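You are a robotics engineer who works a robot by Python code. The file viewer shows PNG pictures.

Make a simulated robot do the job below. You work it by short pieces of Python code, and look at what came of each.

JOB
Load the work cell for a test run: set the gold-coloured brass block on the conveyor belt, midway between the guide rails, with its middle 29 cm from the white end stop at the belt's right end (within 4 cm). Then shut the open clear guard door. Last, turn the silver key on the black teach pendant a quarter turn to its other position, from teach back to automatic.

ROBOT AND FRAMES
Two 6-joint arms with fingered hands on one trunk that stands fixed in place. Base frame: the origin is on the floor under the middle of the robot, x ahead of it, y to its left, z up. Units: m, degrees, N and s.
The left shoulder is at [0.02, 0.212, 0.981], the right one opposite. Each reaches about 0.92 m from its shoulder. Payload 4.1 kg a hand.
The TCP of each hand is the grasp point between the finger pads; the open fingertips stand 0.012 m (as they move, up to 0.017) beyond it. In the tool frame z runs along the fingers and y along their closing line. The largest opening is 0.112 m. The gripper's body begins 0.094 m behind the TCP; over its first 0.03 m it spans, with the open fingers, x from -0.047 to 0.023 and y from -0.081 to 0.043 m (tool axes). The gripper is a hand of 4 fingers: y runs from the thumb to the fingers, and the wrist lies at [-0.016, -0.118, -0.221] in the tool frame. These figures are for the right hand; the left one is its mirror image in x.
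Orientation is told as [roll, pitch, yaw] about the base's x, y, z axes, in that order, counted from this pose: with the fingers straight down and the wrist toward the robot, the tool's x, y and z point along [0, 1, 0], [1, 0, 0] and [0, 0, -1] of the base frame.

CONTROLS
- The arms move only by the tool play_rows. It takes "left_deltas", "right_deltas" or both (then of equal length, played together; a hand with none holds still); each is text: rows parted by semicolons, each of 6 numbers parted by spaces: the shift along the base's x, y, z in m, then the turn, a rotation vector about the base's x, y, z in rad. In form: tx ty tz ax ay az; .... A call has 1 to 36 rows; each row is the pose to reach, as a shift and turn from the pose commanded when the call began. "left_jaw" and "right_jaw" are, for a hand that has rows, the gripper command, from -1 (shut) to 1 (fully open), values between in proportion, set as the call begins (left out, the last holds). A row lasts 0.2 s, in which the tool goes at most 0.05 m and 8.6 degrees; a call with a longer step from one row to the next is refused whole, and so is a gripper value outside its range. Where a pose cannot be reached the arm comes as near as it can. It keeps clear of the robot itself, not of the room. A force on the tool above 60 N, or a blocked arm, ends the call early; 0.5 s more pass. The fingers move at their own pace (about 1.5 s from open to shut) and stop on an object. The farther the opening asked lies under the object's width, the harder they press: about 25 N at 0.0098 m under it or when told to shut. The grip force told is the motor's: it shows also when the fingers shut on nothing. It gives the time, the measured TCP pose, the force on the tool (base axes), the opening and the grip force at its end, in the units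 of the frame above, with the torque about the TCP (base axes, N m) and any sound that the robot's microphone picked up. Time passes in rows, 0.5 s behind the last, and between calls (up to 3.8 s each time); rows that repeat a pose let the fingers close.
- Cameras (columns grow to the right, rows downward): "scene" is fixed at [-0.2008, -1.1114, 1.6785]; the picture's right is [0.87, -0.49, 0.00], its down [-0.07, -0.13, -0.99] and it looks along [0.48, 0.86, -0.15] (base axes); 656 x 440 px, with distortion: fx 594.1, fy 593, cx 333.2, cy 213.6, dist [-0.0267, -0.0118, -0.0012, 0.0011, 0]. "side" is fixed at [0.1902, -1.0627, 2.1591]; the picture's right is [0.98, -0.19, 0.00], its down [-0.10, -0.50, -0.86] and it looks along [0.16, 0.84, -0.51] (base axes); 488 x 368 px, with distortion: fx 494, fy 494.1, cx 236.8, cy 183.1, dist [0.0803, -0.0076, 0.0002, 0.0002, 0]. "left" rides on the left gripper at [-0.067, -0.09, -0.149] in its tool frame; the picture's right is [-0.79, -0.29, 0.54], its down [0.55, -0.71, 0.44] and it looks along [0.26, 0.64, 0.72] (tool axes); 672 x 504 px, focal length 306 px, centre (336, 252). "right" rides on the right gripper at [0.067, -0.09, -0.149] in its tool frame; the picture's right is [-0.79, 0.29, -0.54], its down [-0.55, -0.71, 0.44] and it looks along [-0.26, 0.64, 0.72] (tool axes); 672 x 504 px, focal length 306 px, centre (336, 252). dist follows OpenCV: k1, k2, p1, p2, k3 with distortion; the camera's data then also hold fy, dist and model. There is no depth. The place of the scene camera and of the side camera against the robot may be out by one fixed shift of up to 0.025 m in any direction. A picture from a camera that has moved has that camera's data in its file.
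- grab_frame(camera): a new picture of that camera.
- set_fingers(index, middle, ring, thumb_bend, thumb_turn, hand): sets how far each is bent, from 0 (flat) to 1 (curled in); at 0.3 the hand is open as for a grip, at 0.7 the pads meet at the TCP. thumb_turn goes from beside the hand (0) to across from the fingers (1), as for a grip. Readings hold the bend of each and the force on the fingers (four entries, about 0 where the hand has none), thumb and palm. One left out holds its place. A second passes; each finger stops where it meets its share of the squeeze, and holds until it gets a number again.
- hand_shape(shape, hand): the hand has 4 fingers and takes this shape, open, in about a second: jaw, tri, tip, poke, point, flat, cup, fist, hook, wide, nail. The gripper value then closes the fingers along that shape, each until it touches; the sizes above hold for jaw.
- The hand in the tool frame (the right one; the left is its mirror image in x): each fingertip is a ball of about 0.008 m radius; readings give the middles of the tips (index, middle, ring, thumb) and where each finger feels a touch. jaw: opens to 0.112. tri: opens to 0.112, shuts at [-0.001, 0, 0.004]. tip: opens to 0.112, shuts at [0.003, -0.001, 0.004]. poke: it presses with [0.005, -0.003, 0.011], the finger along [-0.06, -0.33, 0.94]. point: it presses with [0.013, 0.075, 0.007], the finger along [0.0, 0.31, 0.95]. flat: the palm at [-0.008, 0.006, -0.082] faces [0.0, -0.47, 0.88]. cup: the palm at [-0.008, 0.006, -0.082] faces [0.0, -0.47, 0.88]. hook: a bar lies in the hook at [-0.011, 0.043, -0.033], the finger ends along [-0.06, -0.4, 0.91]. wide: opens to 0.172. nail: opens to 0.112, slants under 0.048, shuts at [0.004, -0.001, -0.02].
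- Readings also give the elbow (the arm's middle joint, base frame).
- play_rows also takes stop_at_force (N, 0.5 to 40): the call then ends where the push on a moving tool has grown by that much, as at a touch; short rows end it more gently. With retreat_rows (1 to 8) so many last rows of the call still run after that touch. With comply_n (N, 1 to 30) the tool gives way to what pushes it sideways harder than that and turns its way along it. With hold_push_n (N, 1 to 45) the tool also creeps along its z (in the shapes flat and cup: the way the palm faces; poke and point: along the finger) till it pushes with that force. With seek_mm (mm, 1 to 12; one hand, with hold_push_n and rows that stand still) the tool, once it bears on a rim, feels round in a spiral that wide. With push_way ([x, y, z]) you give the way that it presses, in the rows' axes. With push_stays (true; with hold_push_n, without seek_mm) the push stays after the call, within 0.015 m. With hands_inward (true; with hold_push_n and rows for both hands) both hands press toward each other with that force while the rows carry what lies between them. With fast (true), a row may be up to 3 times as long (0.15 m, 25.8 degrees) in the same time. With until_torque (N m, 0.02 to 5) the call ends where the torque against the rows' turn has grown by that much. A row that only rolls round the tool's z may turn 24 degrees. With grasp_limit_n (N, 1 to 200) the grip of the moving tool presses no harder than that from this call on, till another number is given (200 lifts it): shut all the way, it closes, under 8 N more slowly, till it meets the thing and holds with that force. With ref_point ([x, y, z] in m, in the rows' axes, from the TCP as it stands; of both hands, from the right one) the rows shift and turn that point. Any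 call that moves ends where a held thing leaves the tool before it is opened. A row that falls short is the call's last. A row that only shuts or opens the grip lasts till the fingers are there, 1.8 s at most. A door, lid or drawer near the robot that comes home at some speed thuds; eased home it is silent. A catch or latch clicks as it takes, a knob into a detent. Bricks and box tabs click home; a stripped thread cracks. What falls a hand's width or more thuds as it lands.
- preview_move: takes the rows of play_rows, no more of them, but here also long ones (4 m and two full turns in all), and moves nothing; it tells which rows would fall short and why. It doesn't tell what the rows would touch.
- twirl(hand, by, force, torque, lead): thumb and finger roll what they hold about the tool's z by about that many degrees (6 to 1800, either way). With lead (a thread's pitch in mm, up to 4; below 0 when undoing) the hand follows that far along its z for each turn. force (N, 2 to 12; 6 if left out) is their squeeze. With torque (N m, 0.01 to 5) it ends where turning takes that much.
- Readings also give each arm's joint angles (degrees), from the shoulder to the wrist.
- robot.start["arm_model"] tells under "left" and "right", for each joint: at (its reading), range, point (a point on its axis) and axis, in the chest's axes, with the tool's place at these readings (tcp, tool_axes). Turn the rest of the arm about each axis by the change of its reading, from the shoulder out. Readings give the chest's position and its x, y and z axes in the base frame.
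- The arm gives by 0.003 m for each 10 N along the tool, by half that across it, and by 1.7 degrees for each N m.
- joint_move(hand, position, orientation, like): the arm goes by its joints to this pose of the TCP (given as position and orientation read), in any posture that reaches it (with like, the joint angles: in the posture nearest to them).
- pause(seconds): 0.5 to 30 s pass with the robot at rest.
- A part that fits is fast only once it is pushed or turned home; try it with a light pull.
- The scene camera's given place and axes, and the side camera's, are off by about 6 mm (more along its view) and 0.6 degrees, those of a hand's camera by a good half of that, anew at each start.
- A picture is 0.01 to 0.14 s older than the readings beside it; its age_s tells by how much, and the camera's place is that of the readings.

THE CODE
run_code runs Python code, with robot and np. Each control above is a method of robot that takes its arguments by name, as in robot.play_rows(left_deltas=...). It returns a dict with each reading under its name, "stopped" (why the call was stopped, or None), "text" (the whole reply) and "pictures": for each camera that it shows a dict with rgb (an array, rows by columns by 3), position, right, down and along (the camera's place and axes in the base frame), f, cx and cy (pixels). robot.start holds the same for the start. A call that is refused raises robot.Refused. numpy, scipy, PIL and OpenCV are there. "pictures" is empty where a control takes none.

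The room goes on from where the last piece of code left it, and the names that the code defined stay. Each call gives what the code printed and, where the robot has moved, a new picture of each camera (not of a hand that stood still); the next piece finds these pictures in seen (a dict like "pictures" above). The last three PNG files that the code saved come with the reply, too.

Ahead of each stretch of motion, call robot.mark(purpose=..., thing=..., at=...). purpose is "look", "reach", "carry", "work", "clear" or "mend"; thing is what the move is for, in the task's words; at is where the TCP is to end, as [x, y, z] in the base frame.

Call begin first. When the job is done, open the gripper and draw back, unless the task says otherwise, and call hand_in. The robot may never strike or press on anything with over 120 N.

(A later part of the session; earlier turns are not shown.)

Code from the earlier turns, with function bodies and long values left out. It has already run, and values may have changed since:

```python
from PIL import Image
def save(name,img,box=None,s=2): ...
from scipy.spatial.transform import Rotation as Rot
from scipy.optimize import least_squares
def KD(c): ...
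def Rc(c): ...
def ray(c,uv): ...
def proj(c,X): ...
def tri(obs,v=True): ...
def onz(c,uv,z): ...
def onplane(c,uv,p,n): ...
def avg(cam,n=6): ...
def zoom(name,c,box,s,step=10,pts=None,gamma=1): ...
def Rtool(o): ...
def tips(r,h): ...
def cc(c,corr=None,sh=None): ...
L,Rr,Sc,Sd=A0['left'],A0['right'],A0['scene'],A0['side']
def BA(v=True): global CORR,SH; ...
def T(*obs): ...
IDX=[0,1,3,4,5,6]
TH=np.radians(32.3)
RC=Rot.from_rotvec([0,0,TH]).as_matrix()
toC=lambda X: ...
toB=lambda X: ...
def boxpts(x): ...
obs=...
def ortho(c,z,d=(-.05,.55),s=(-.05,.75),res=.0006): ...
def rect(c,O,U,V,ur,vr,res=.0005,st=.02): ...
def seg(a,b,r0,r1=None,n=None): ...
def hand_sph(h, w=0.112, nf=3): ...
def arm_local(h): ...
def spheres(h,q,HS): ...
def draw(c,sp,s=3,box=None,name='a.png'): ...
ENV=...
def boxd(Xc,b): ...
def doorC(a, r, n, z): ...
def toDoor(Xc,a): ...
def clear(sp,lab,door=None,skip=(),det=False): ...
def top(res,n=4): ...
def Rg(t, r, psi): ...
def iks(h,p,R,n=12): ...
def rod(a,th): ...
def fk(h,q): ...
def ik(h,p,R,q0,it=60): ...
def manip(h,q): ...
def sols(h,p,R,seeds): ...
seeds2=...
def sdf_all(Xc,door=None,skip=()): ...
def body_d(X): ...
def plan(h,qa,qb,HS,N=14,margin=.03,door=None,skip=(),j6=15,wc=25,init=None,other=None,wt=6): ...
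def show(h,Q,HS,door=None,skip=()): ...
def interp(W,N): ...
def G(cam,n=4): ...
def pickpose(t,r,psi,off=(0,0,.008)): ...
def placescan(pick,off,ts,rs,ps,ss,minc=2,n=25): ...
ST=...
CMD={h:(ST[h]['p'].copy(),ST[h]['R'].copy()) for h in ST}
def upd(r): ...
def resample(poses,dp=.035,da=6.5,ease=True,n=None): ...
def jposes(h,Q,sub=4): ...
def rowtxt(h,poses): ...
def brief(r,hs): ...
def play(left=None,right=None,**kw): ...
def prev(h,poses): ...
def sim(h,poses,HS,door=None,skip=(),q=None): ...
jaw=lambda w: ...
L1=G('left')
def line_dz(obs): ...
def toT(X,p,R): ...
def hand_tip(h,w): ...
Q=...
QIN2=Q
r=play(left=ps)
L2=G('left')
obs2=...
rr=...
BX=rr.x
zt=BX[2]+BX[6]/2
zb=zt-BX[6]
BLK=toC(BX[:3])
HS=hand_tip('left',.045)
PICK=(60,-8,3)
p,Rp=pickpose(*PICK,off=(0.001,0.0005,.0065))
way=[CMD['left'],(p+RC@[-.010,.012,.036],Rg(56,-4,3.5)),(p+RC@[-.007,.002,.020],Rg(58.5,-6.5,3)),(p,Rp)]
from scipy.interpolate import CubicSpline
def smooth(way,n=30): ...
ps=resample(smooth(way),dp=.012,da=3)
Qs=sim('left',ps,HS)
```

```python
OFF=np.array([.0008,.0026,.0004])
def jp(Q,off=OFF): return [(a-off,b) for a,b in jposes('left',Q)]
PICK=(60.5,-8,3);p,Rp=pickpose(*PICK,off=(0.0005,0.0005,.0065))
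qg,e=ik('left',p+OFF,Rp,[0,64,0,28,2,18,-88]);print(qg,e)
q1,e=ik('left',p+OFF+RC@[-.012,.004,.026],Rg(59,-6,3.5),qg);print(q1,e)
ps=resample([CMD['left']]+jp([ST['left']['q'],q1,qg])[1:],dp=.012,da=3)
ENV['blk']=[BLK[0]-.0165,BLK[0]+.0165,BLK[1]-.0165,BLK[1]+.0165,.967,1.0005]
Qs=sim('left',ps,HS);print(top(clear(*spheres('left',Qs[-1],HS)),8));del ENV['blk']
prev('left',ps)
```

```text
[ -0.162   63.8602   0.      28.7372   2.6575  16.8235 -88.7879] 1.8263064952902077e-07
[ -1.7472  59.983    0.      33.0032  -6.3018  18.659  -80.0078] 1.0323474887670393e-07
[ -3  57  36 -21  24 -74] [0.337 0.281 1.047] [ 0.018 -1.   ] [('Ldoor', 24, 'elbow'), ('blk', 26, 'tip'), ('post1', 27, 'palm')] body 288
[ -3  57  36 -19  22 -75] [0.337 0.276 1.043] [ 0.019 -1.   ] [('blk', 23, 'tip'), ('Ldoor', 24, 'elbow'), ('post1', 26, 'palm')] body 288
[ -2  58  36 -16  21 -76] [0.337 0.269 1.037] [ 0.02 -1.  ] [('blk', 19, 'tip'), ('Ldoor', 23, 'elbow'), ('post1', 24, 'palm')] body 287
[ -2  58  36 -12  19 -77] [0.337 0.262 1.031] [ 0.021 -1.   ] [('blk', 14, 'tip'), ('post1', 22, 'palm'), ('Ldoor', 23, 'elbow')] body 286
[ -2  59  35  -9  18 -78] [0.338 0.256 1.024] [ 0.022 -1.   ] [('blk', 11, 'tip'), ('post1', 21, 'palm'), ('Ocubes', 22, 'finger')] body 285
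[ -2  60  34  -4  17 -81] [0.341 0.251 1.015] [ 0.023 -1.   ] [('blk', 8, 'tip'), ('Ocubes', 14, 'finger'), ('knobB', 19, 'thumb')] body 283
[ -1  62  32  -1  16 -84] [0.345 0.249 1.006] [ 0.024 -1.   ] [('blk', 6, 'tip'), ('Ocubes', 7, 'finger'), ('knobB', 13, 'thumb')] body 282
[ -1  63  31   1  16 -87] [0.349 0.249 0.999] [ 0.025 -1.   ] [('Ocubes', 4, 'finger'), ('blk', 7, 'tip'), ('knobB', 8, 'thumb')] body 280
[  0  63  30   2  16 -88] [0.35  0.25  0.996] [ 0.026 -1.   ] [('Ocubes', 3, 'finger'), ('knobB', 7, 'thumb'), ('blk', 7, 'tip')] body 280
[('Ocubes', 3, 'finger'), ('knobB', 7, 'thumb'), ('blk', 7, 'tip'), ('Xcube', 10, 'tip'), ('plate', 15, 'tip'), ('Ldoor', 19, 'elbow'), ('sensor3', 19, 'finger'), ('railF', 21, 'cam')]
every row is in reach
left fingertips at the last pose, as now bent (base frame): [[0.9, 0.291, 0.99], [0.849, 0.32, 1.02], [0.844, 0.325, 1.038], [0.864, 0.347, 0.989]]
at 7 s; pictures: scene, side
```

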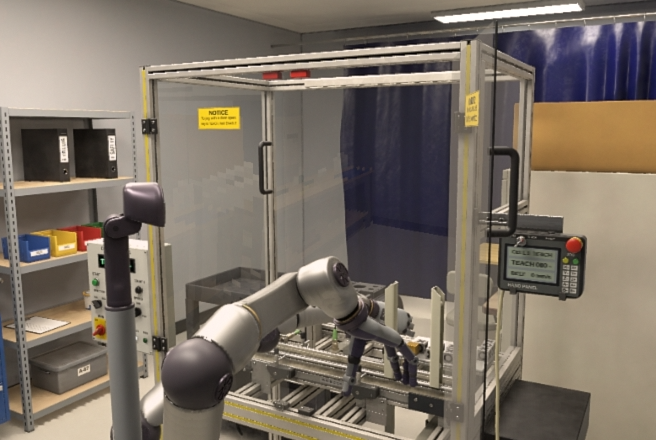

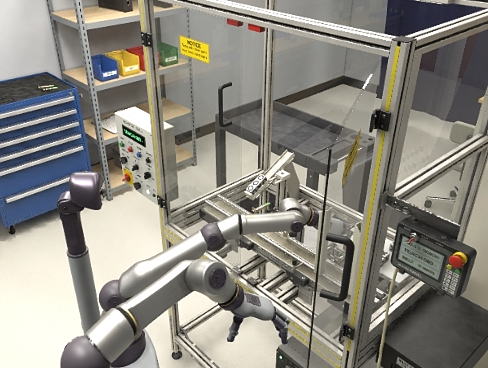

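```python
r=play(left=ps,left_jaw=jaw(.046),stop_at_force=6)
L3=G('left')
print('tips rel block',toC(tips(r,'left'))-BLK)
zoom('a.png',cc(L3),(220,170,520,440),4.5,step=20,pts=[boxpts(BX)(i,j,k) for i in(-1,1) for j in(-1,1) for k in(-1,1)])
```

```text
t 10.1 stopped None
left cell [0.3493 0.2515 0.9947] err mm [-1.8  1.  -1.1] deg 0.17 q [ -0.1  63.4  30.2   2.6  15.9 -88.8]
  F [0.9, -0.8, 0.9] M [-0.01, 0.01, 0.02] open 0.0466 grip 0.0 ff [0.0, 0.1, 0.0, 0.1, 0.0, 0.0] tips [[-0.0084, 0.0295, 0.0054], [0.0116, -0.016, -0.0348], [0.0269, -0.0216, -0.0445], [0.0001, -0.0322, 0.0028]]
  fk err [ 1.6  1.9 -1.1] 0.06
> left joints allow a turn about the tool's z of: [0.0, -90.0]
tips rel block [[-0.0001 -0.0286  0.005 ]
 [-0.0278  0.0202  0.0356]
 [-0.0292  0.0282  0.0528]
 [-0.0015  0.0337  0.0051]]
at 10 s; pictures: scene, left, side, a.png
```

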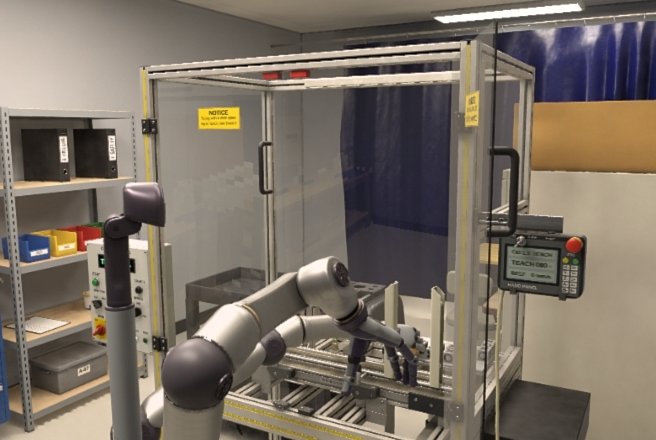

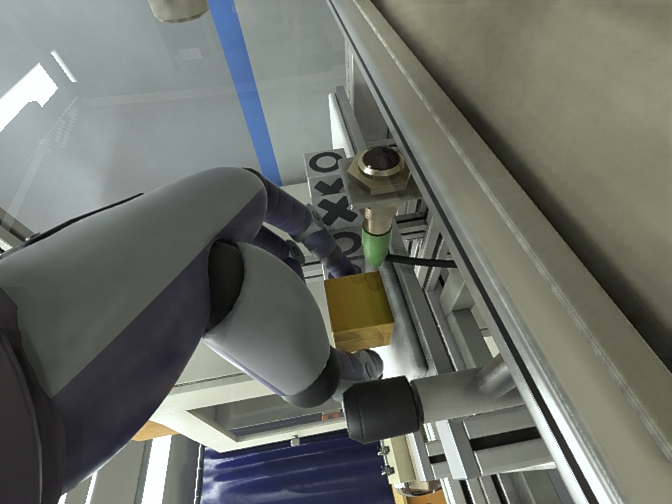

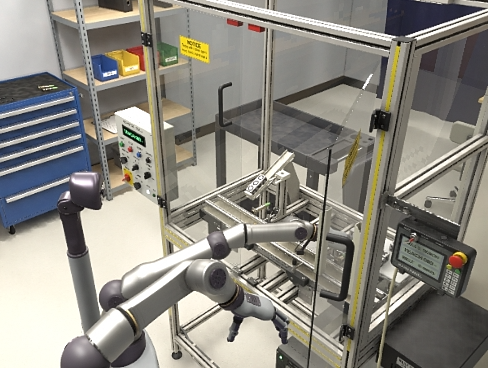

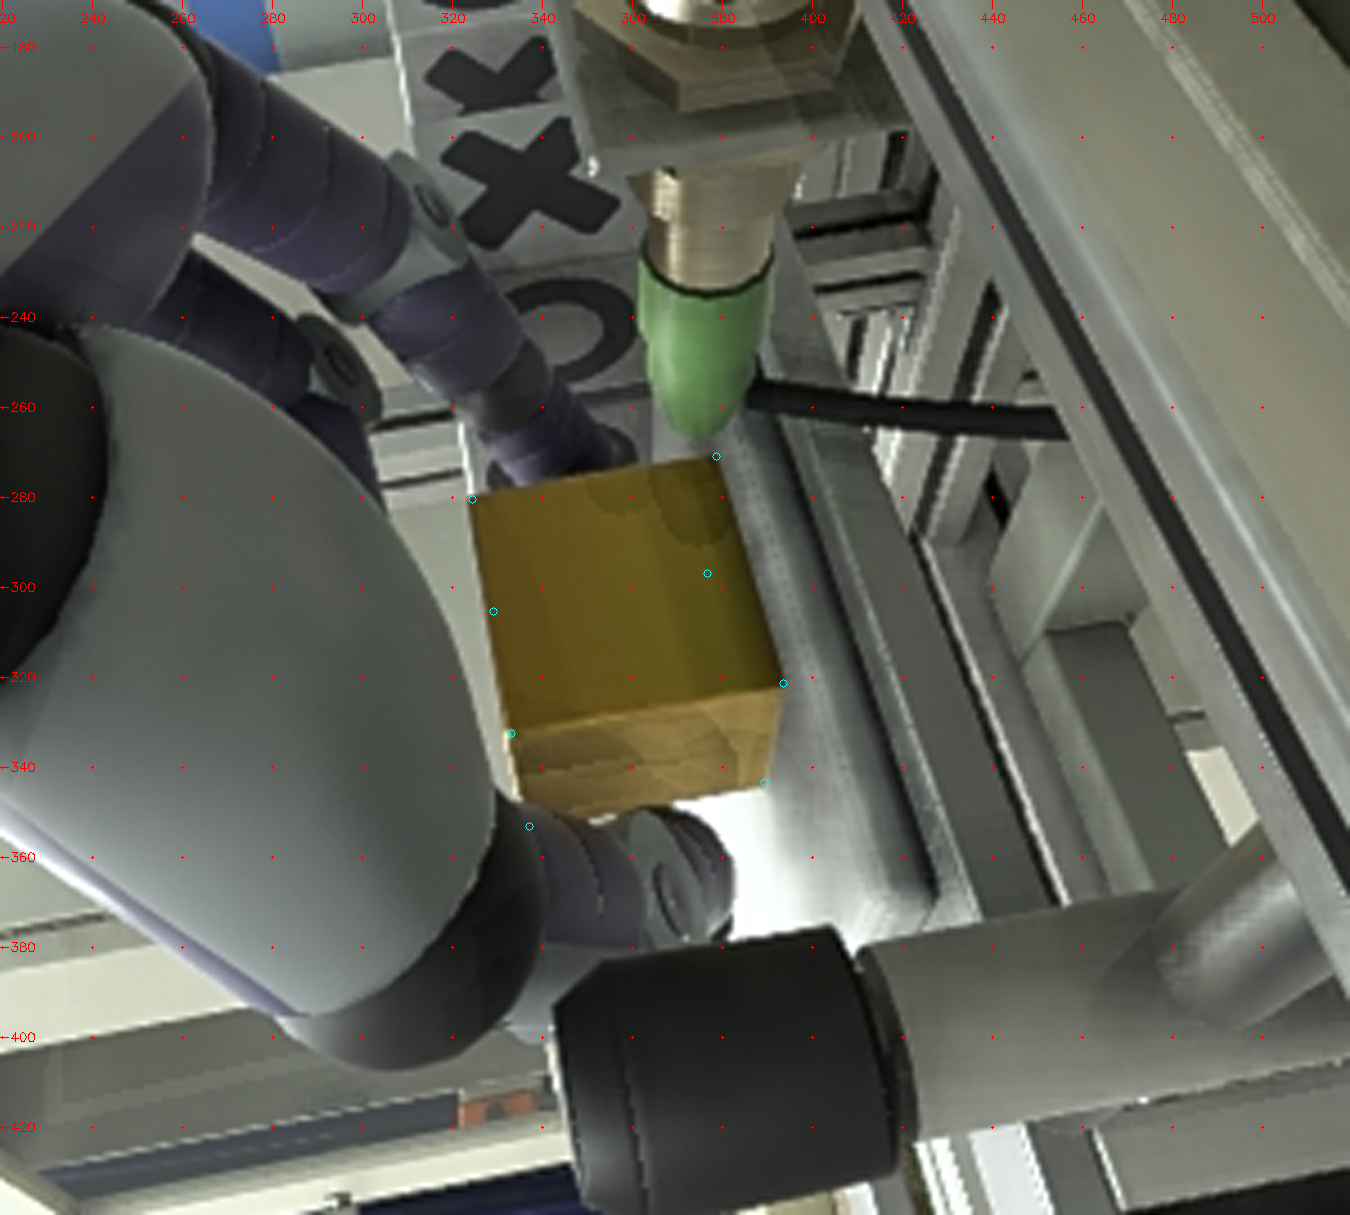

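```python
pc=CMD['left'][0]+RC@[.001,-.0015,.0015]
r=play(left=[(pc,CMD['left'][1])]*4,left_jaw=-1,grasp_limit_n=14)
L4=G('left');RG=r
print('tips rel block',toC(tips(r,'left'))-BLK)
zoom('a.png',cc(L4),(270,220,440,400),6,step=20,pts=[boxpts(BX)(i,j,k) for i in(-1,1) for j in(-1,1) for k in(-1,1)])
```

```text
t 11.4 stopped None
left cell [0.35   0.2482 0.9964] err mm [-1.1 -0.7 -0.9] deg 0.14 q [ -0.2  64.2  28.1   2.   17.1 -88.2]
  F [0.0, -0.1, 0.1] M [-0.01, -0.01, 0.02] open 0.0294 grip 14.5 ff [11.1, 0.0, 0.0, 0.0, 10.9, 0.0] tips [[-0.0083, 0.0189, 0.0052], [0.0104, -0.0172, -0.0396], [0.0262, -0.0213, -0.0506], [-0.0008, -0.0265, 0.0028]]
  fk err [ 1.   4.3 -0.1] 0.04
> left_touch: [[-0.0071, 0.014, 0.0042], -, -, [-0.0016, -0.019, 0.0028]]
> left joints allow a turn about the tool's z of: [0.0, -10.0]
tips rel block [[-0.0001 -0.0213  0.0054]
 [-0.0321  0.018   0.0384]
 [-0.0342  0.0246  0.0568]
 [-0.001   0.0247  0.0068]]
at 11 s; pictures: scene, left, side, a.png
```

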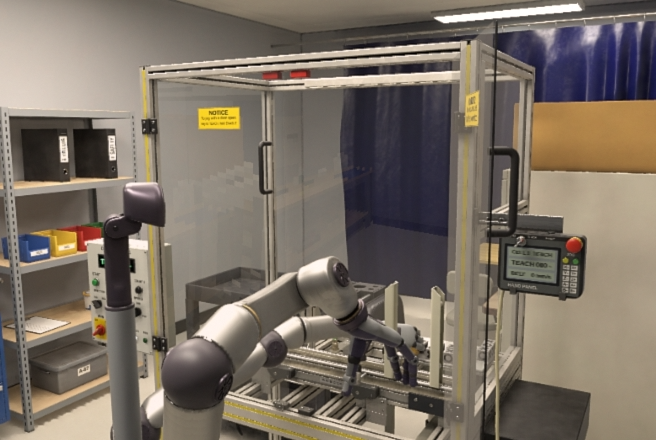

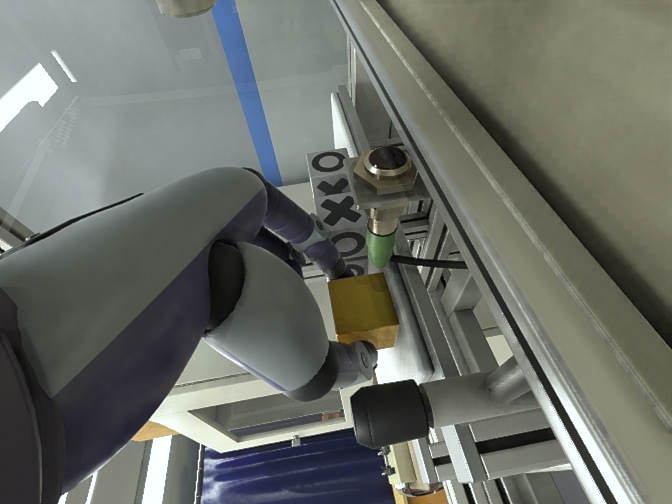

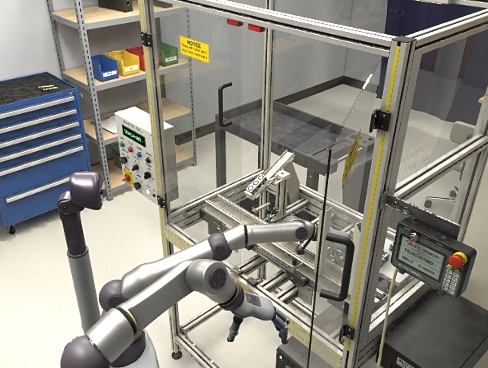

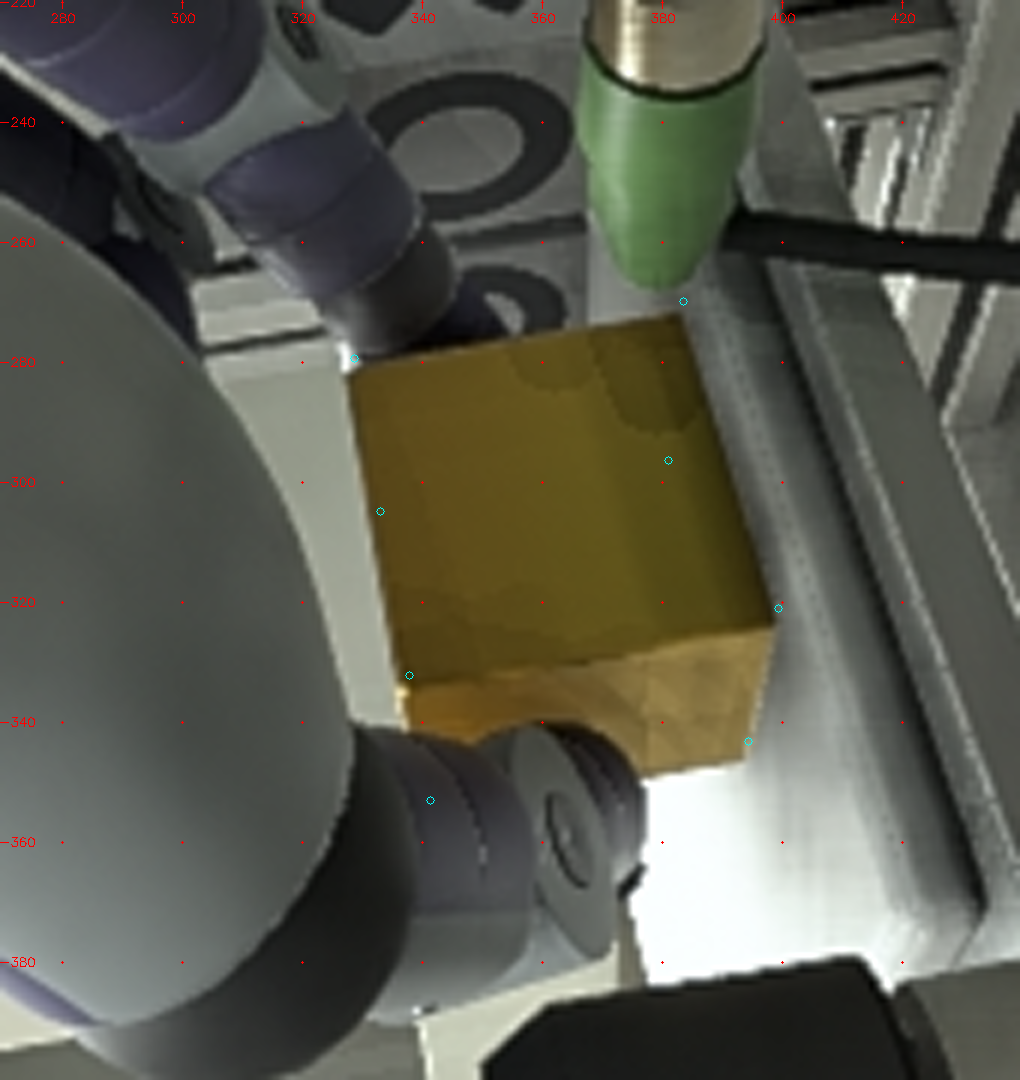

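```python
Rgr=ST['left']['R'].copy();pgr=ST['left']['p'].copy()
BT=(toB(BLK+[0,.001,0])-pgr)@Rgr;BR=Rgr.T@Rot.from_rotvec([0,0,BX[3]]).as_matrix();BH=.0164
print(BT)
PINg=np.array([-.0044,-.0028,.0037])
HG=hand_tip('left',.030);HG[0][np.array([l in('tip','finger','thumb') for l in HG[1]])&(HG[0][:,2]>-.04),1]-=.003
corn=np.array([[i,j,k] for i in(-1,1) for j in(-1,1) for k in(-1,1)],float)
bs=np.array([[i,j,k] for i in(-1,0,1) for j in(-1,0,1) for k in(-1,0,1) if abs(i)+abs(j)+abs(k)>=2],float)
HB=(np.r_[HG[0],np.c_[BT+(bs*(BH-.001))@BR.T,np.full(len(bs),.0015)]],HG[1]+['blk']*len(bs))
ZB=.938;DC=.212
HO=hand_tip('left',.04)
rows=[]
for t in (34,37,40,43):
  for r_ in (-8,-5,-2,1,4):
    for psi in (3,6,9,12,15):
      for s in (.335,.345):
        R=Rg(t,r_,psi);M=RC.T@R@BR
        tilt=np.degrees(np.arccos(M[2,2]));roll=np.degrees(np.arcsin(M[2,1]));yaw=np.degrees(np.arctan2(-M[0,1],M[1,1]))
        pf=toB([DC,s,ZB+BH+.006])-R@PINg
        qs=[q for q in sols('left',pf,R,seeds2[:1]) if manip('left',q)[1]<0]
        if not qs: continue
        q=qs[0];c=top(clear(*spheres('left',q,HO),skip=('conv',)),4)
        if c[0][1]>=5 and manip('left',q)[0]>.016: rows.append((tilt+abs(roll),(t,r_,psi,s),'tilt %.0f roll %.0f yaw %.0f'%(tilt,roll,yaw),np.round(q)[IDX],np.round(manip('left',q)[0],3),c))
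for x in sorted(rows,key=lambda r:r[0])[:30]: print(*x[1:])
```

```text
[-0.0096 -0.0039  0.0075]
(34, -2, 12, 0.335) tilt 27 roll 3 yaw 5 [ -1.  38.  79. -23.  16. -45.] 0.019 [('railF', 6, 'thumb'), ('Ldoor', 9, 'fore'), ('railB', 13, 'tip'), ('post1', 17, 'finger')]
(37, 1, 6, 0.335) tilt 25 roll 7 yaw -1 [ -1.  38.  77. -15.  18. -60.] 0.025 [('railF', 6, 'finger'), ('Ldoor', 8, 'fore'), ('railB', 16, 'tip'), ('post1', 18, 'finger')]
(37, 1, 9, 0.335) tilt 25 roll 7 yaw 2 [ -1.  37.  80. -28.  15. -45.] 0.017 [('railF', 7, 'thumb'), ('Ldoor', 13, 'fore'), ('railB', 14, 'tip'), ('post1', 16, 'finger')]
(37, 1, 9, 0.345) tilt 25 roll 7 yaw 2 [ -1.  37.  81. -26.  15. -48.] 0.018 [('Ldoor', 7, 'fore'), ('railF', 7, 'thumb'), ('railB', 14, 'tip'), ('post1', 26, 'finger')]
(34, 1, 9, 0.335) tilt 28 roll 6 yaw 2 [ -1.  39.  74. -17.  22. -54.] 0.029 [('railF', 8, 'thumb'), ('Ldoor', 8, 'fore'), ('railB', 15, 'tip'), ('post1', 16, 'finger')]
(34, 1, 12, 0.335) tilt 28 roll 6 yaw 5 [ -2.  38.  77. -27.  19. -42.] 0.023 [('railF', 7, 'thumb'), ('railB', 13, 'tip'), ('Ldoor', 14, 'fore'), ('post1', 14, 'finger')]
(34, 1, 12, 0.345) tilt 28 roll 6 yaw 5 [ -1.  38.  78. -26.  19. -44.] 0.023 [('railF', 7, 'thumb'), ('Ldoor', 8, 'fore'), ('railB', 13, 'tip'), ('post1', 24, 'finger')]
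(34, 1, 15, 0.335) tilt 28 roll 6 yaw 8 [ -2.  38.  80. -39.  17. -29.] 0.018 [('railF', 6, 'thumb'), ('railB', 11, 'tip'), ('post1', 12, 'palm'), ('Ldoor', 17, 'fore')]
(34, 1, 15, 0.345) tilt 28 roll 6 yaw 8 [ -1.  37.  81. -38.  17. -30.] 0.018 [('railF', 6, 'thumb'), ('railB', 11, 'tip'), ('Ldoor', 11, 'fore'), ('post1', 22, 'palm')]
(37, 4, 9, 0.335) tilt 26 roll 10 yaw 2 [ -2.  38.  79. -32.  19. -43.] 0.021 [('railF', 6, 'finger'), ('post1', 12, 'palm'), ('railB', 14, 'tip'), ('Ldoor', 18, 'fore')]
(37, 4, 9, 0.345) tilt 26 roll 10 yaw 2 [ -1.  37.  80. -30.  18. -45.] 0.021 [('railF', 6, 'finger'), ('Ldoor', 12, 'fore'), ('railB', 14, 'tip'), ('post1', 22, 'palm')]
(37, 4, 12, 0.335) tilt 26 roll 10 yaw 5 [ -2.  38.  82. -43.  17. -29.] 0.017 [('railF', 8, 'thumb'), ('post1', 10, 'palm'), ('railB', 13, 'tip'), ('Ldoor', 21, 'fore')]
(37, 4, 12, 0.345) tilt 26 roll 10 yaw 5 [ -1.  37.  83. -42.  17. -31.] 0.017 [('railF', 8, 'thumb'), ('railB', 13, 'tip'), ('Ldoor', 15, 'fore'), ('post1', 20, 'palm')]
(37, 4, 15, 0.335) tilt 26 roll 10 yaw 8 [ -2.  38.  84. -54.  17. -16.] 0.016 [('railF', 7, 'thumb'), ('post1', 7, 'palm'), ('railB', 11, 'tip'), ('knob', 21, 'thumb')]
(37, 4, 6, 0.335) tilt 26 roll 10 yaw -1 [ -2.  39.  76. -21.  21. -55.] 0.027 [('railF', 5, 'finger'), ('Ldoor', 13, 'fore'), ('post1', 15, 'palm'), ('railB', 16, 'tip')]
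(37, 4, 6, 0.345) tilt 26 roll 10 yaw -1 [ -1.  38.  77. -20.  20. -57.] 0.027 [('railF', 5, 'finger'), ('Ldoor', 7, 'fore'), ('railB', 16, 'tip'), ('post1', 25, 'palm')]
(34, 4, 9, 0.335) tilt 29 roll 9 yaw 2 [ -2.  40.  73. -22.  25. -51.] 0.031 [('railF', 8, 'finger'), ('post1', 13, 'palm'), ('Ldoor', 14, 'fore'), ('railB', 15, 'tip')]
(34, 4, 9, 0.345) tilt 29 roll 9 yaw 2 [ -2.  39.  74. -21.  24. -53.] 0.031 [('railF', 8, 'finger'), ('Ldoor', 8, 'fore'), ('railB', 15, 'tip'), ('post1', 23, 'palm')]
(34, 4, 12, 0.335) tilt 29 roll 9 yaw 5 [ -3.  40.  75. -30.  23. -41.] 0.027 [('railF', 9, 'thumb'), ('post1', 10, 'palm'), ('railB', 13, 'tip'), ('Ldoor', 18, 'fore')]
(34, 4, 12, 0.345) tilt 29 roll 9 yaw 5 [ -2.  39.  76. -29.  22. -42.] 0.027 [('railF', 9, 'thumb'), ('Ldoor', 13, 'fore'), ('railB', 13, 'tip'), ('post1', 20, 'palm')]
(34, 4, 15, 0.335) tilt 29 roll 9 yaw 8 [ -3.  39.  77. -38.  22. -30.] 0.024 [('railF', 8, 'thumb'), ('post1', 8, 'palm'), ('railB', 11, 'tip'), ('Ldoor', 22, 'fore')]
(34, 4, 15, 0.345) tilt 29 roll 9 yaw 8 [ -2.  38.  78. -38.  21. -32.] 0.023 [('railF', 8, 'thumb'), ('railB', 11, 'tip'), ('Ldoor', 17, 'fore'), ('post1', 18, 'palm')]
(34, 4, 6, 0.335) tilt 29 roll 9 yaw -1 [ -2.  40.  70. -15.  27. -60.] 0.036 [('railF', 6, 'finger'), ('Ldoor', 8, 'fore'), ('post1', 15, 'palm'), ('railB', 16, 'tip')]
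at 11 s; pictures: none, as the robot has not moved
```

```python
PLACE=(37,2,9);Rpl=Rg(*PLACE);SPL=.339
def blockC(p,R): return toC(p+(BT+(corn*BH)@BR.T)@R.T)
p_ab=toB([DC+.008,SPL,ZB+.06])-Rpl@PINg
print(blockC(p_ab,Rpl))
OFF2=np.array([0,.0015,-.0005])
qab,e=ik('left',p_ab+OFF2,Rpl,[-2,38,0,78,-30,18,-45]);show('left',[qab],HB)
q0=ST['left']['q']
qlift,e=ik('left',fk('left',q0)[0]+RC@[-.011,.004,.028],Rg(59,-6,3.5),q0);show('left',[qlift],HB)
qm,e=ik('left',toB([.28,.335,1.065]),Rg(46,4,8),[-4,47,0,45,-27,33,-66]);show('left',[qm],HB)
Q=plan('left',qlift,qab,HB,N=12,margin=.028,j6=22,init=interp([qlift,QIN2[10],qm,qab],12),wc=20)
print();show('left',Q,HB)
```

```text
[[0.1969 0.324  0.9815]
 [0.2105 0.3205 1.0112]
 [0.1955 0.3564 0.986 ]
 [0.2091 0.353  1.0156]
 [0.2267 0.3271 0.9682]
 [0.2403 0.3236 0.9978]
 [0.2253 0.3595 0.9726]
 [0.2389 0.3561 1.0022]]
[ -3  37  71 -21  25 -53] [0.223 0.338 1.003] [ 0.032 -1.   ] [('railB', 10, 'blk'), ('Ldoor', 11, 'fore'), ('post1', 20, 'palm')] body 280
[ -2  61  30  -6  20 -81] [0.342 0.255 1.024] [ 0.022 -1.   ] [('Xcube', 10, 'blk'), ('sensor3', 19, 'blk'), ('Ldoor', 23, 'elbow')] body 282
[ -3  45  47 -19  36 -64] [0.28  0.335 1.065] [ 0.032 -1.   ] [('Ldoor', 8, 'fore'), ('post1', 21, 'palm'), ('knobB', 27, 'blk')] body 291

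[ -2  61  30  -6  20 -81] [0.342 0.255 1.024] [ 0.022 -1.   ] [('Xcube', 10, 'blk'), ('sensor3', 19, 'blk'), ('Ldoor', 23, 'elbow')] body 282
[ -2  59  32 -11  21 -79] [0.341 0.264 1.039] [ 0.02 -1.  ] [('Xcube', 14, 'blk'), ('Ldoor', 24, 'elbow'), ('post1', 26, 'palm')] body 284
[ -3  58  34 -16  23 -76] [0.339 0.272 1.05 ] [ 0.019 -1.   ] [('Ldoor', 24, 'elbow'), ('post1', 26, 'palm'), ('Xcube', 27, 'blk')] body 287
[ -3  56  36 -20  24 -74] [0.334 0.282 1.059] [ 0.019 -1.   ] [('Ldoor', 25, 'elbow'), ('post1', 25, 'palm'), ('Xcube', 41, 'blk')] body 290
[ -3  54  38 -22  27 -72] [0.326 0.292 1.067] [ 0.021 -1.   ] [('Ldoor', 24, 'fore'), ('post1', 24, 'palm'), ('knobB', 43, 'blk')] body 293
[ -4  51  40 -23  29 -69] [0.316 0.304 1.074] [ 0.023 -1.   ] [('Ldoor', 22, 'fore'), ('post1', 23, 'palm'), ('knobB', 43, 'blk')] body 297
[ -4  48  43 -23  32 -67] [0.304 0.316 1.078] [ 0.026 -1.   ] [('Ldoor', 18, 'fore'), ('post1', 21, 'palm'), ('knobB', 45, 'blk')] body 293
[ -4  46  46 -24  34 -65] [0.289 0.328 1.08 ] [ 0.029 -1.   ] [('Ldoor', 15, 'fore'), ('post1', 17, 'palm'), ('knobB', 45, 'blk')] body 289
[ -4  43  51 -24  34 -62] [0.273 0.337 1.078] [ 0.032 -1.   ] [('Ldoor', 14, 'fore'), ('post1', 17, 'palm'), ('knobB', 40, 'blk')] body 284
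[ -4  40  57 -24  34 -60] [0.256 0.342 1.069] [ 0.035 -1.   ] [('Ldoor', 13, 'fore'), ('post1', 21, 'palm'), ('knobB', 33, 'blk')] body 279
[ -4  38  62 -24  32 -58] [0.241 0.344 1.053] [ 0.036 -1.   ] [('Ldoor', 14, 'fore'), ('post1', 24, 'palm'), ('knobB', 28, 'blk')] body 277
[ -4  37  67 -23  29 -56] [0.23  0.343 1.03 ] [ 0.035 -1.   ] [('Ldoor', 13, 'fore'), ('post1', 23, 'palm'), ('knobB', 29, 'blk')] body 277
[ -3  37  71 -21  25 -53] [0.223 0.338 1.003] [ 0.032 -1.   ] [('railB', 10, 'blk'), ('Ldoor', 11, 'fore'), ('post1', 20, 'palm')] body 280
at 11 s; pictures: none, as the robot has not moved
```

```python
p_ab=toB([DC+.004,SPL,ZB+.078])-Rg(36,5,11)@PINg
qab,e=ik('left',p_ab+OFF2,Rg(36,5,11),qab)
Q=plan('left',qlift,qab,HB,N=12,margin=.028,j6=22,init=interp(np.r_[Q[:-2],[qab]],12),wc=50)
show('left',Q,HB)
poses=jposes('left',np.r_[[q0],Q]);o0=poses[0][0]-CMD['left'][0];n=len(poses)
poses=[(a-(o0+(OFF2-o0)*min(1,i/(.6*n))),b) for i,(a,b) in enumerate(poses)];poses[0]=CMD['left']
ps=resample(poses,dp=.018,da=4);print(len(ps));prev('left',ps)
```

```text
[ -2  61  30  -6  20 -81] [0.342 0.255 1.024] [ 0.022 -1.   ] [('Xcube', 10, 'blk'), ('sensor3', 19, 'blk'), ('Ldoor', 23, 'elbow')] body 282
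[ -2  59  31 -13  24 -80] [0.34  0.268 1.04 ] [ 0.019 -1.   ] [('Xcube', 18, 'blk'), ('Ldoor', 25, 'elbow'), ('post1', 26, 'palm')] body 284
[ -3  58  32 -19  27 -78] [0.337 0.281 1.055] [ 0.017 -1.   ] [('Ldoor', 26, 'elbow'), ('post1', 27, 'palm'), ('Xcube', 38, 'blk')] body 286
[ -4  56  34 -24  30 -77] [0.332 0.296 1.067] [ 0.017 -1.   ] [('Ldoor', 27, 'elbow'), ('post1', 28, 'palm'), ('knobB', 46, 'blk')] body 289
[ -4  54  36 -28  33 -75] [0.325 0.31  1.077] [ 0.019 -1.   ] [('Ldoor', 28, 'fore'), ('post1', 28, 'palm'), ('knobB', 47, 'blk')] body 293
[ -5  51  39 -32  35 -73] [0.316 0.324 1.084] [ 0.021 -1.   ] [('Ldoor', 28, 'fore'), ('post1', 28, 'palm'), ('knobB', 50, 'blk')] body 294
[ -5  49  43 -34  37 -71] [0.306 0.337 1.088] [ 0.024 -1.   ] [('Ldoor', 27, 'fore'), ('post1', 27, 'palm'), ('knobB', 54, 'blk')] body 290
[ -5  46  47 -35  39 -69] [0.291 0.347 1.088] [ 0.027 -1.   ] [('Ldoor', 26, 'fore'), ('post1', 26, 'palm'), ('sensor1', 46, 'thumb')] body 285
[ -6  43  52 -36  39 -66] [0.274 0.354 1.085] [ 0.031 -1.   ] [('post1', 26, 'palm'), ('Ldoor', 27, 'fore'), ('sensor1', 39, 'thumb')] body 280
[ -6  40  57 -35  39 -62] [0.256 0.358 1.077] [ 0.034 -1.   ] [('Ldoor', 25, 'fore'), ('post1', 26, 'palm'), ('sensor1', 33, 'thumb')] body 276
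[ -6  38  62 -33  38 -58] [0.24  0.358 1.063] [ 0.037 -1.   ] [('Ldoor', 25, 'fore'), ('post1', 26, 'palm'), ('sensor1', 32, 'thumb')] body 273
[ -5  37  65 -30  36 -53] [0.227 0.352 1.044] [ 0.037 -1.   ] [('Ldoor', 23, 'fore'), ('post1', 25, 'palm'), ('sensor1', 37, 'thumb')] body 273
[ -5  38  67 -25  32 -48] [0.219 0.337 1.021] [ 0.037 -1.   ] [('post1', 15, 'palm'), ('Ldoor', 21, 'fore'), ('railB', 26, 'blk')] body 276
20
every row is in reach
left fingertips at the last pose, as now bent (base frame): [[0.733, 0.305, 1.011], [0.703, 0.321, 1.06], [0.706, 0.328, 1.079], [0.706, 0.341, 1.021]]
at 11 s; pictures: scene, side
```

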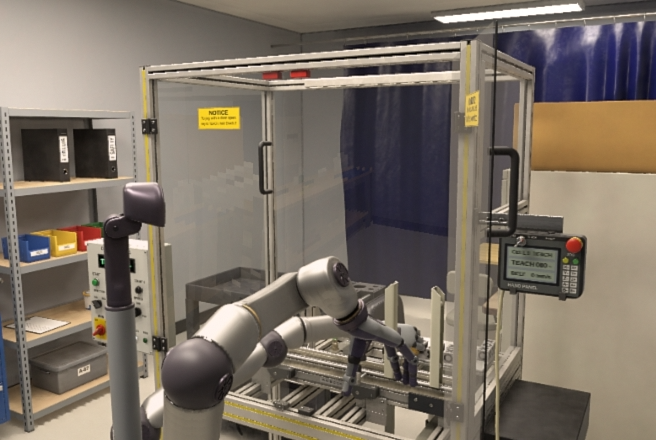

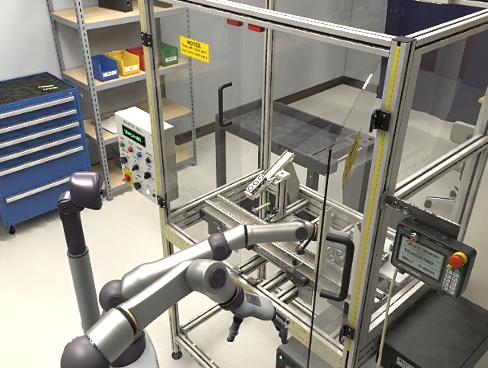

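```python
robot.mark(purpose='carry',thing='gold-coloured brass block',at=[float(x) for x in np.round(toB([DC,SPL,.965]),3)])
r=play(left=ps)
L5=G('left');Sd5=G('side');Sc5=G('scene')
P5,R5=ST['left']['p'].copy(),ST['left']['R'].copy()
zoom('a.png',cc(L5),(240,150,560,440),4.3,step=20,pts=toB(blockC(P5,R5)))
draw(Sd5,spheres('left',ST['left']['q'],HB)[0],7,(170,170,340,280),'b.png')
```

```text
t 16.0 stopped None
left cell [0.2193 0.3352 1.0196] err mm [ 1.6 -0.  -1.7] deg 0.36 q [ -4.3  38.2  66.3 -24.3  32.1 -49.1]
  F [-0.4, 0.6, -2.3] M [0.03, 0.0, -0.05] open 0.0251 grip 13.5 ff [13.2, 0.0, 0.0, 0.0, 12.6, 0.0] tips [[-0.0083, 0.0189, 0.0052], [0.0104, -0.0204, -0.0545], [0.0278, -0.0237, -0.0625], [0.0013, -0.0254, 0.0035]]
  fk err [-1.4  2.9  0.6] 0.16
> left_touch: [[-0.0069, 0.0138, 0.0048], -, -, [-0.0001, -0.019, 0.0032]]
> left joints allow a turn about the tool's z of: [20.0, 0.0]
at 16 s; pictures: scene, left, side, a.png, b.png
```

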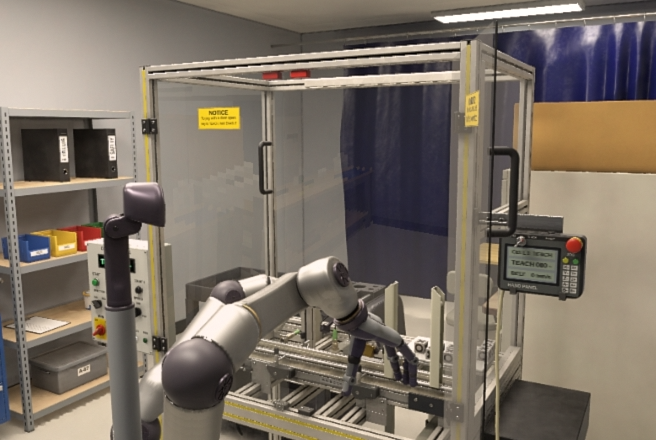

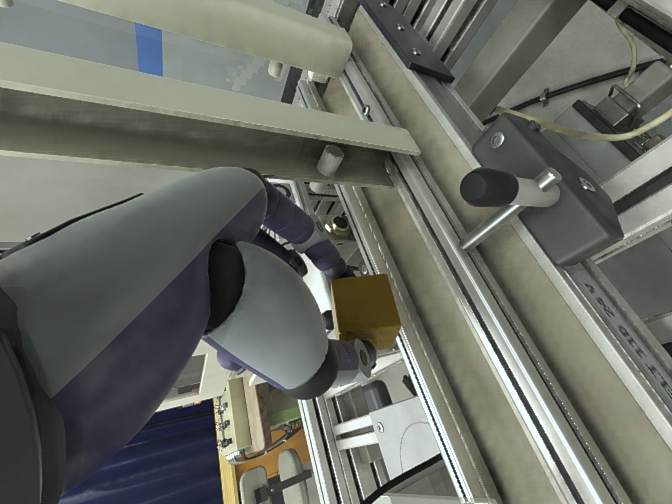

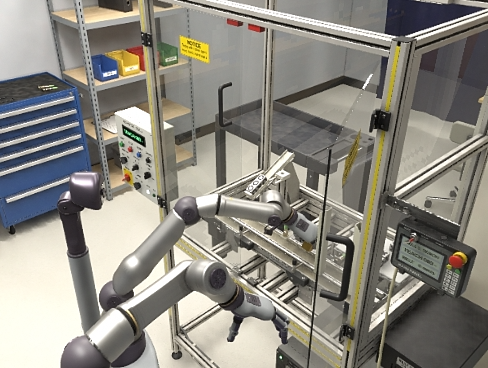

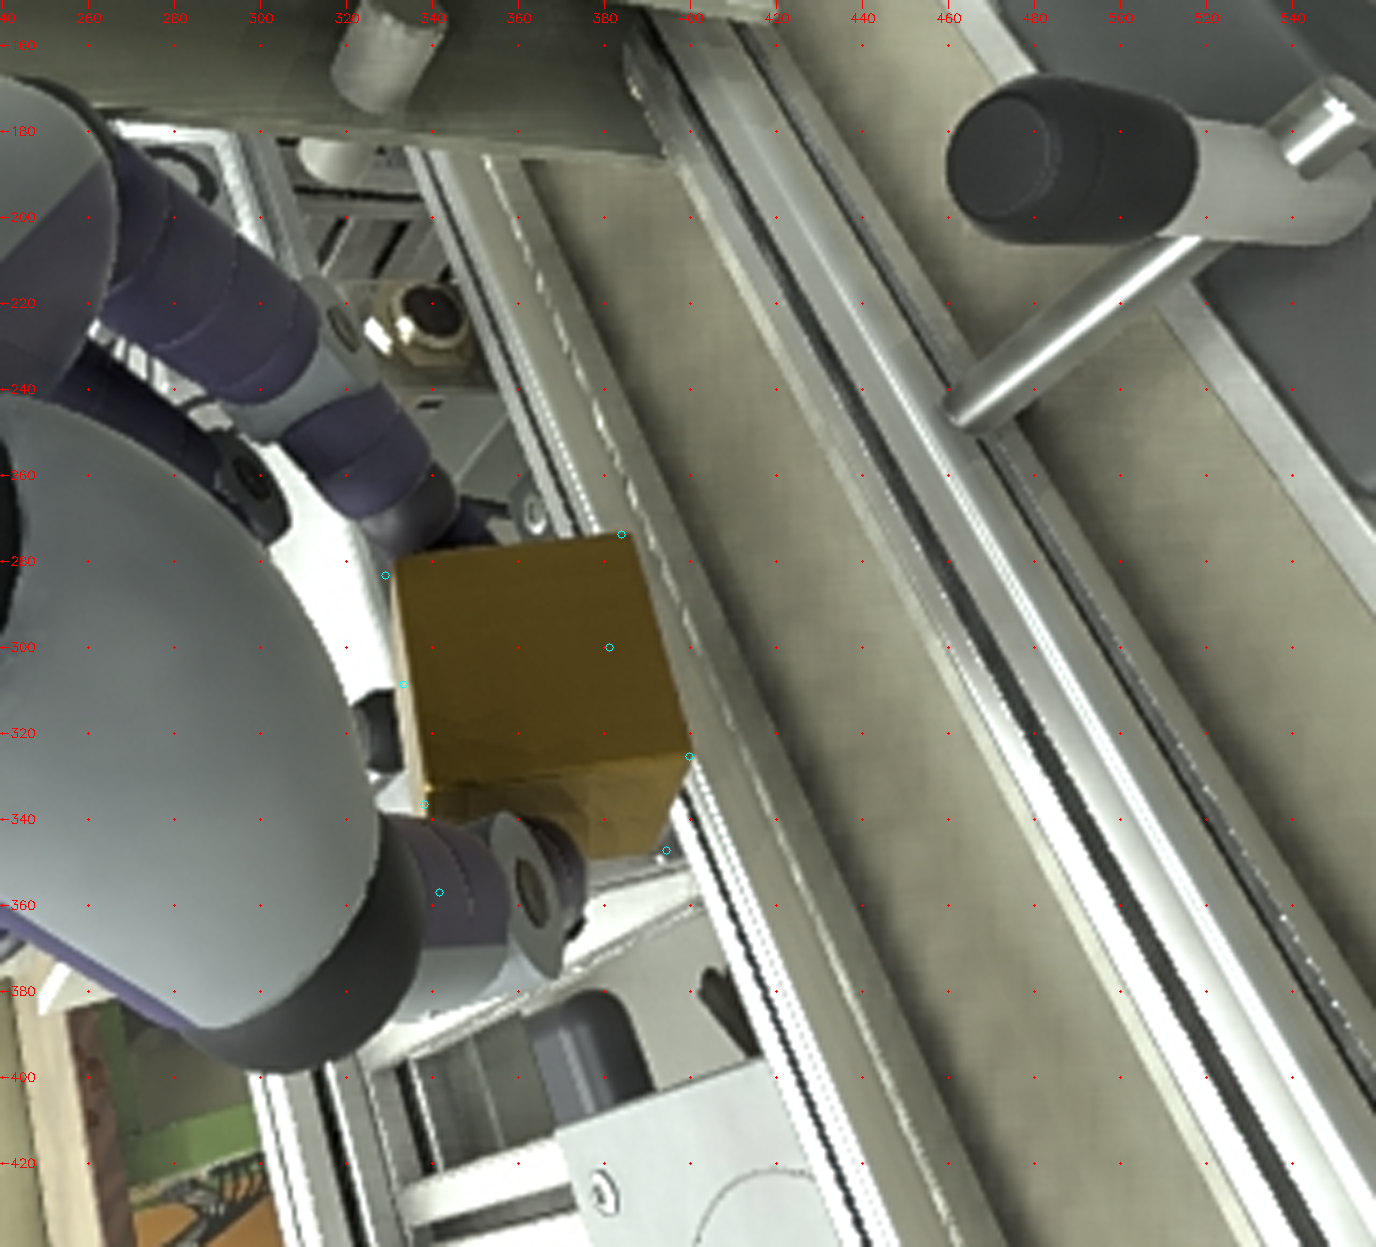

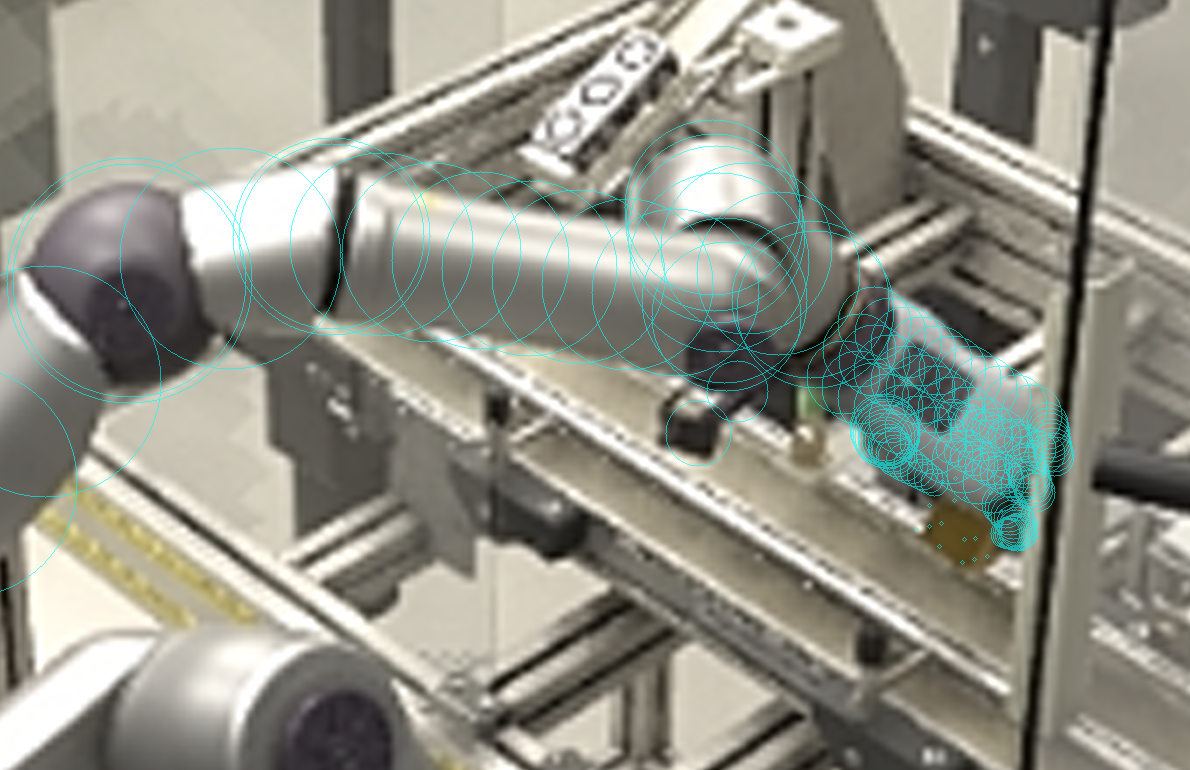

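```python
def fitblk(ob,p,R,prior=True):
    def f(x):
        Rb=R@BR@Rot.from_rotvec(x[3:]).as_matrix();c=p+R@(BT+x[:3])
        e=np.concatenate([proj(cc(cam),c+Rb@(np.array(k)*BH))[0]-uv for cam,uv,k in ob])
        return np.r_[e,x[:3]/.003,x[3:]/.3]
    s=least_squares(f,np.zeros(6));x=s.x
    print(np.round(s.fun,1),x[:3],np.degrees(x[3:]))
    return BT+x[:3],BR@Rot.from_rotvec(x[3:]).as_matrix()
BT,BR=fitblk([(L5,(331.5,279),(-1,-1,1)),(L5,(386.3,273.5),(-1,-1,-1)),(L5,(400,325),(-1,1,-1)),(L5,(339,332.5),(-1,1,1)),(L5,(391,347.5),(1,1,-1)),(L5,(330.5,303),(1,-1,1))],P5,R5)
def tiltinfo(R):
    M=RC.T@R@BR
    return 'pitch %.1f roll %.1f yaw %.1f'%(np.degrees(np.arcsin(-M[2,0])),np.degrees(np.arcsin(M[2,1])),np.degrees(np.arctan2(-M[0,1],M[1,1])))
print(tiltinfo(R5))
print('knob',toC(T((L1,(441.5,230.5)),(L5,(472.5,186.5)))),'rs',toC(T((L1,(375.5,138.3)),(L5,(366,110.5)),(L,(361.5,167)))),'bt',toC(T((L1,(454,191.8)),(L5,(497.5,139.5)))))
Image.fromarray(ortho(L5,.962,(.10,.30),(.24,.46),.00018)).save('a.png')
Image.fromarray(ortho(L2,.962,(.18,.38),(.18,.40),.00018)).save('b.png')
print(toC(cc(L5)['position']),toC(cc(L2)['position']))
```

```text
[-0.1 -0.4  0.3 -0.3  0.3  0.5 -0.2  0.  -0.7 -0.8  0.6  1.2 -0.1  0.4 -0.3  0.1 -0.3 -0.1] [-0.0003  0.0012 -0.0008] [ 1.8672 -4.9283 -1.4597]
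pitch 20.9 roll 11.6 yaw 1.9
[0.6464 0.259  0.9999] res [-0.2  0.1  0.1 -0. ]
[0.7677 0.1686 0.9637] res [-0.1 -0.   0.1 -0.  -0.1 -0. ]
[0.672  0.2224 0.9416] res [ 0.3 -0.  -0.1  0.1]
knob [0.1206 0.3248 0.9999] rs [0.1748 0.1836 0.9637] bt [0.1227 0.2802 0.9416]
[0.0656 0.3893 1.1098] [0.169  0.36   1.0697]
at 16 s; pictures: a.png, b.png
```

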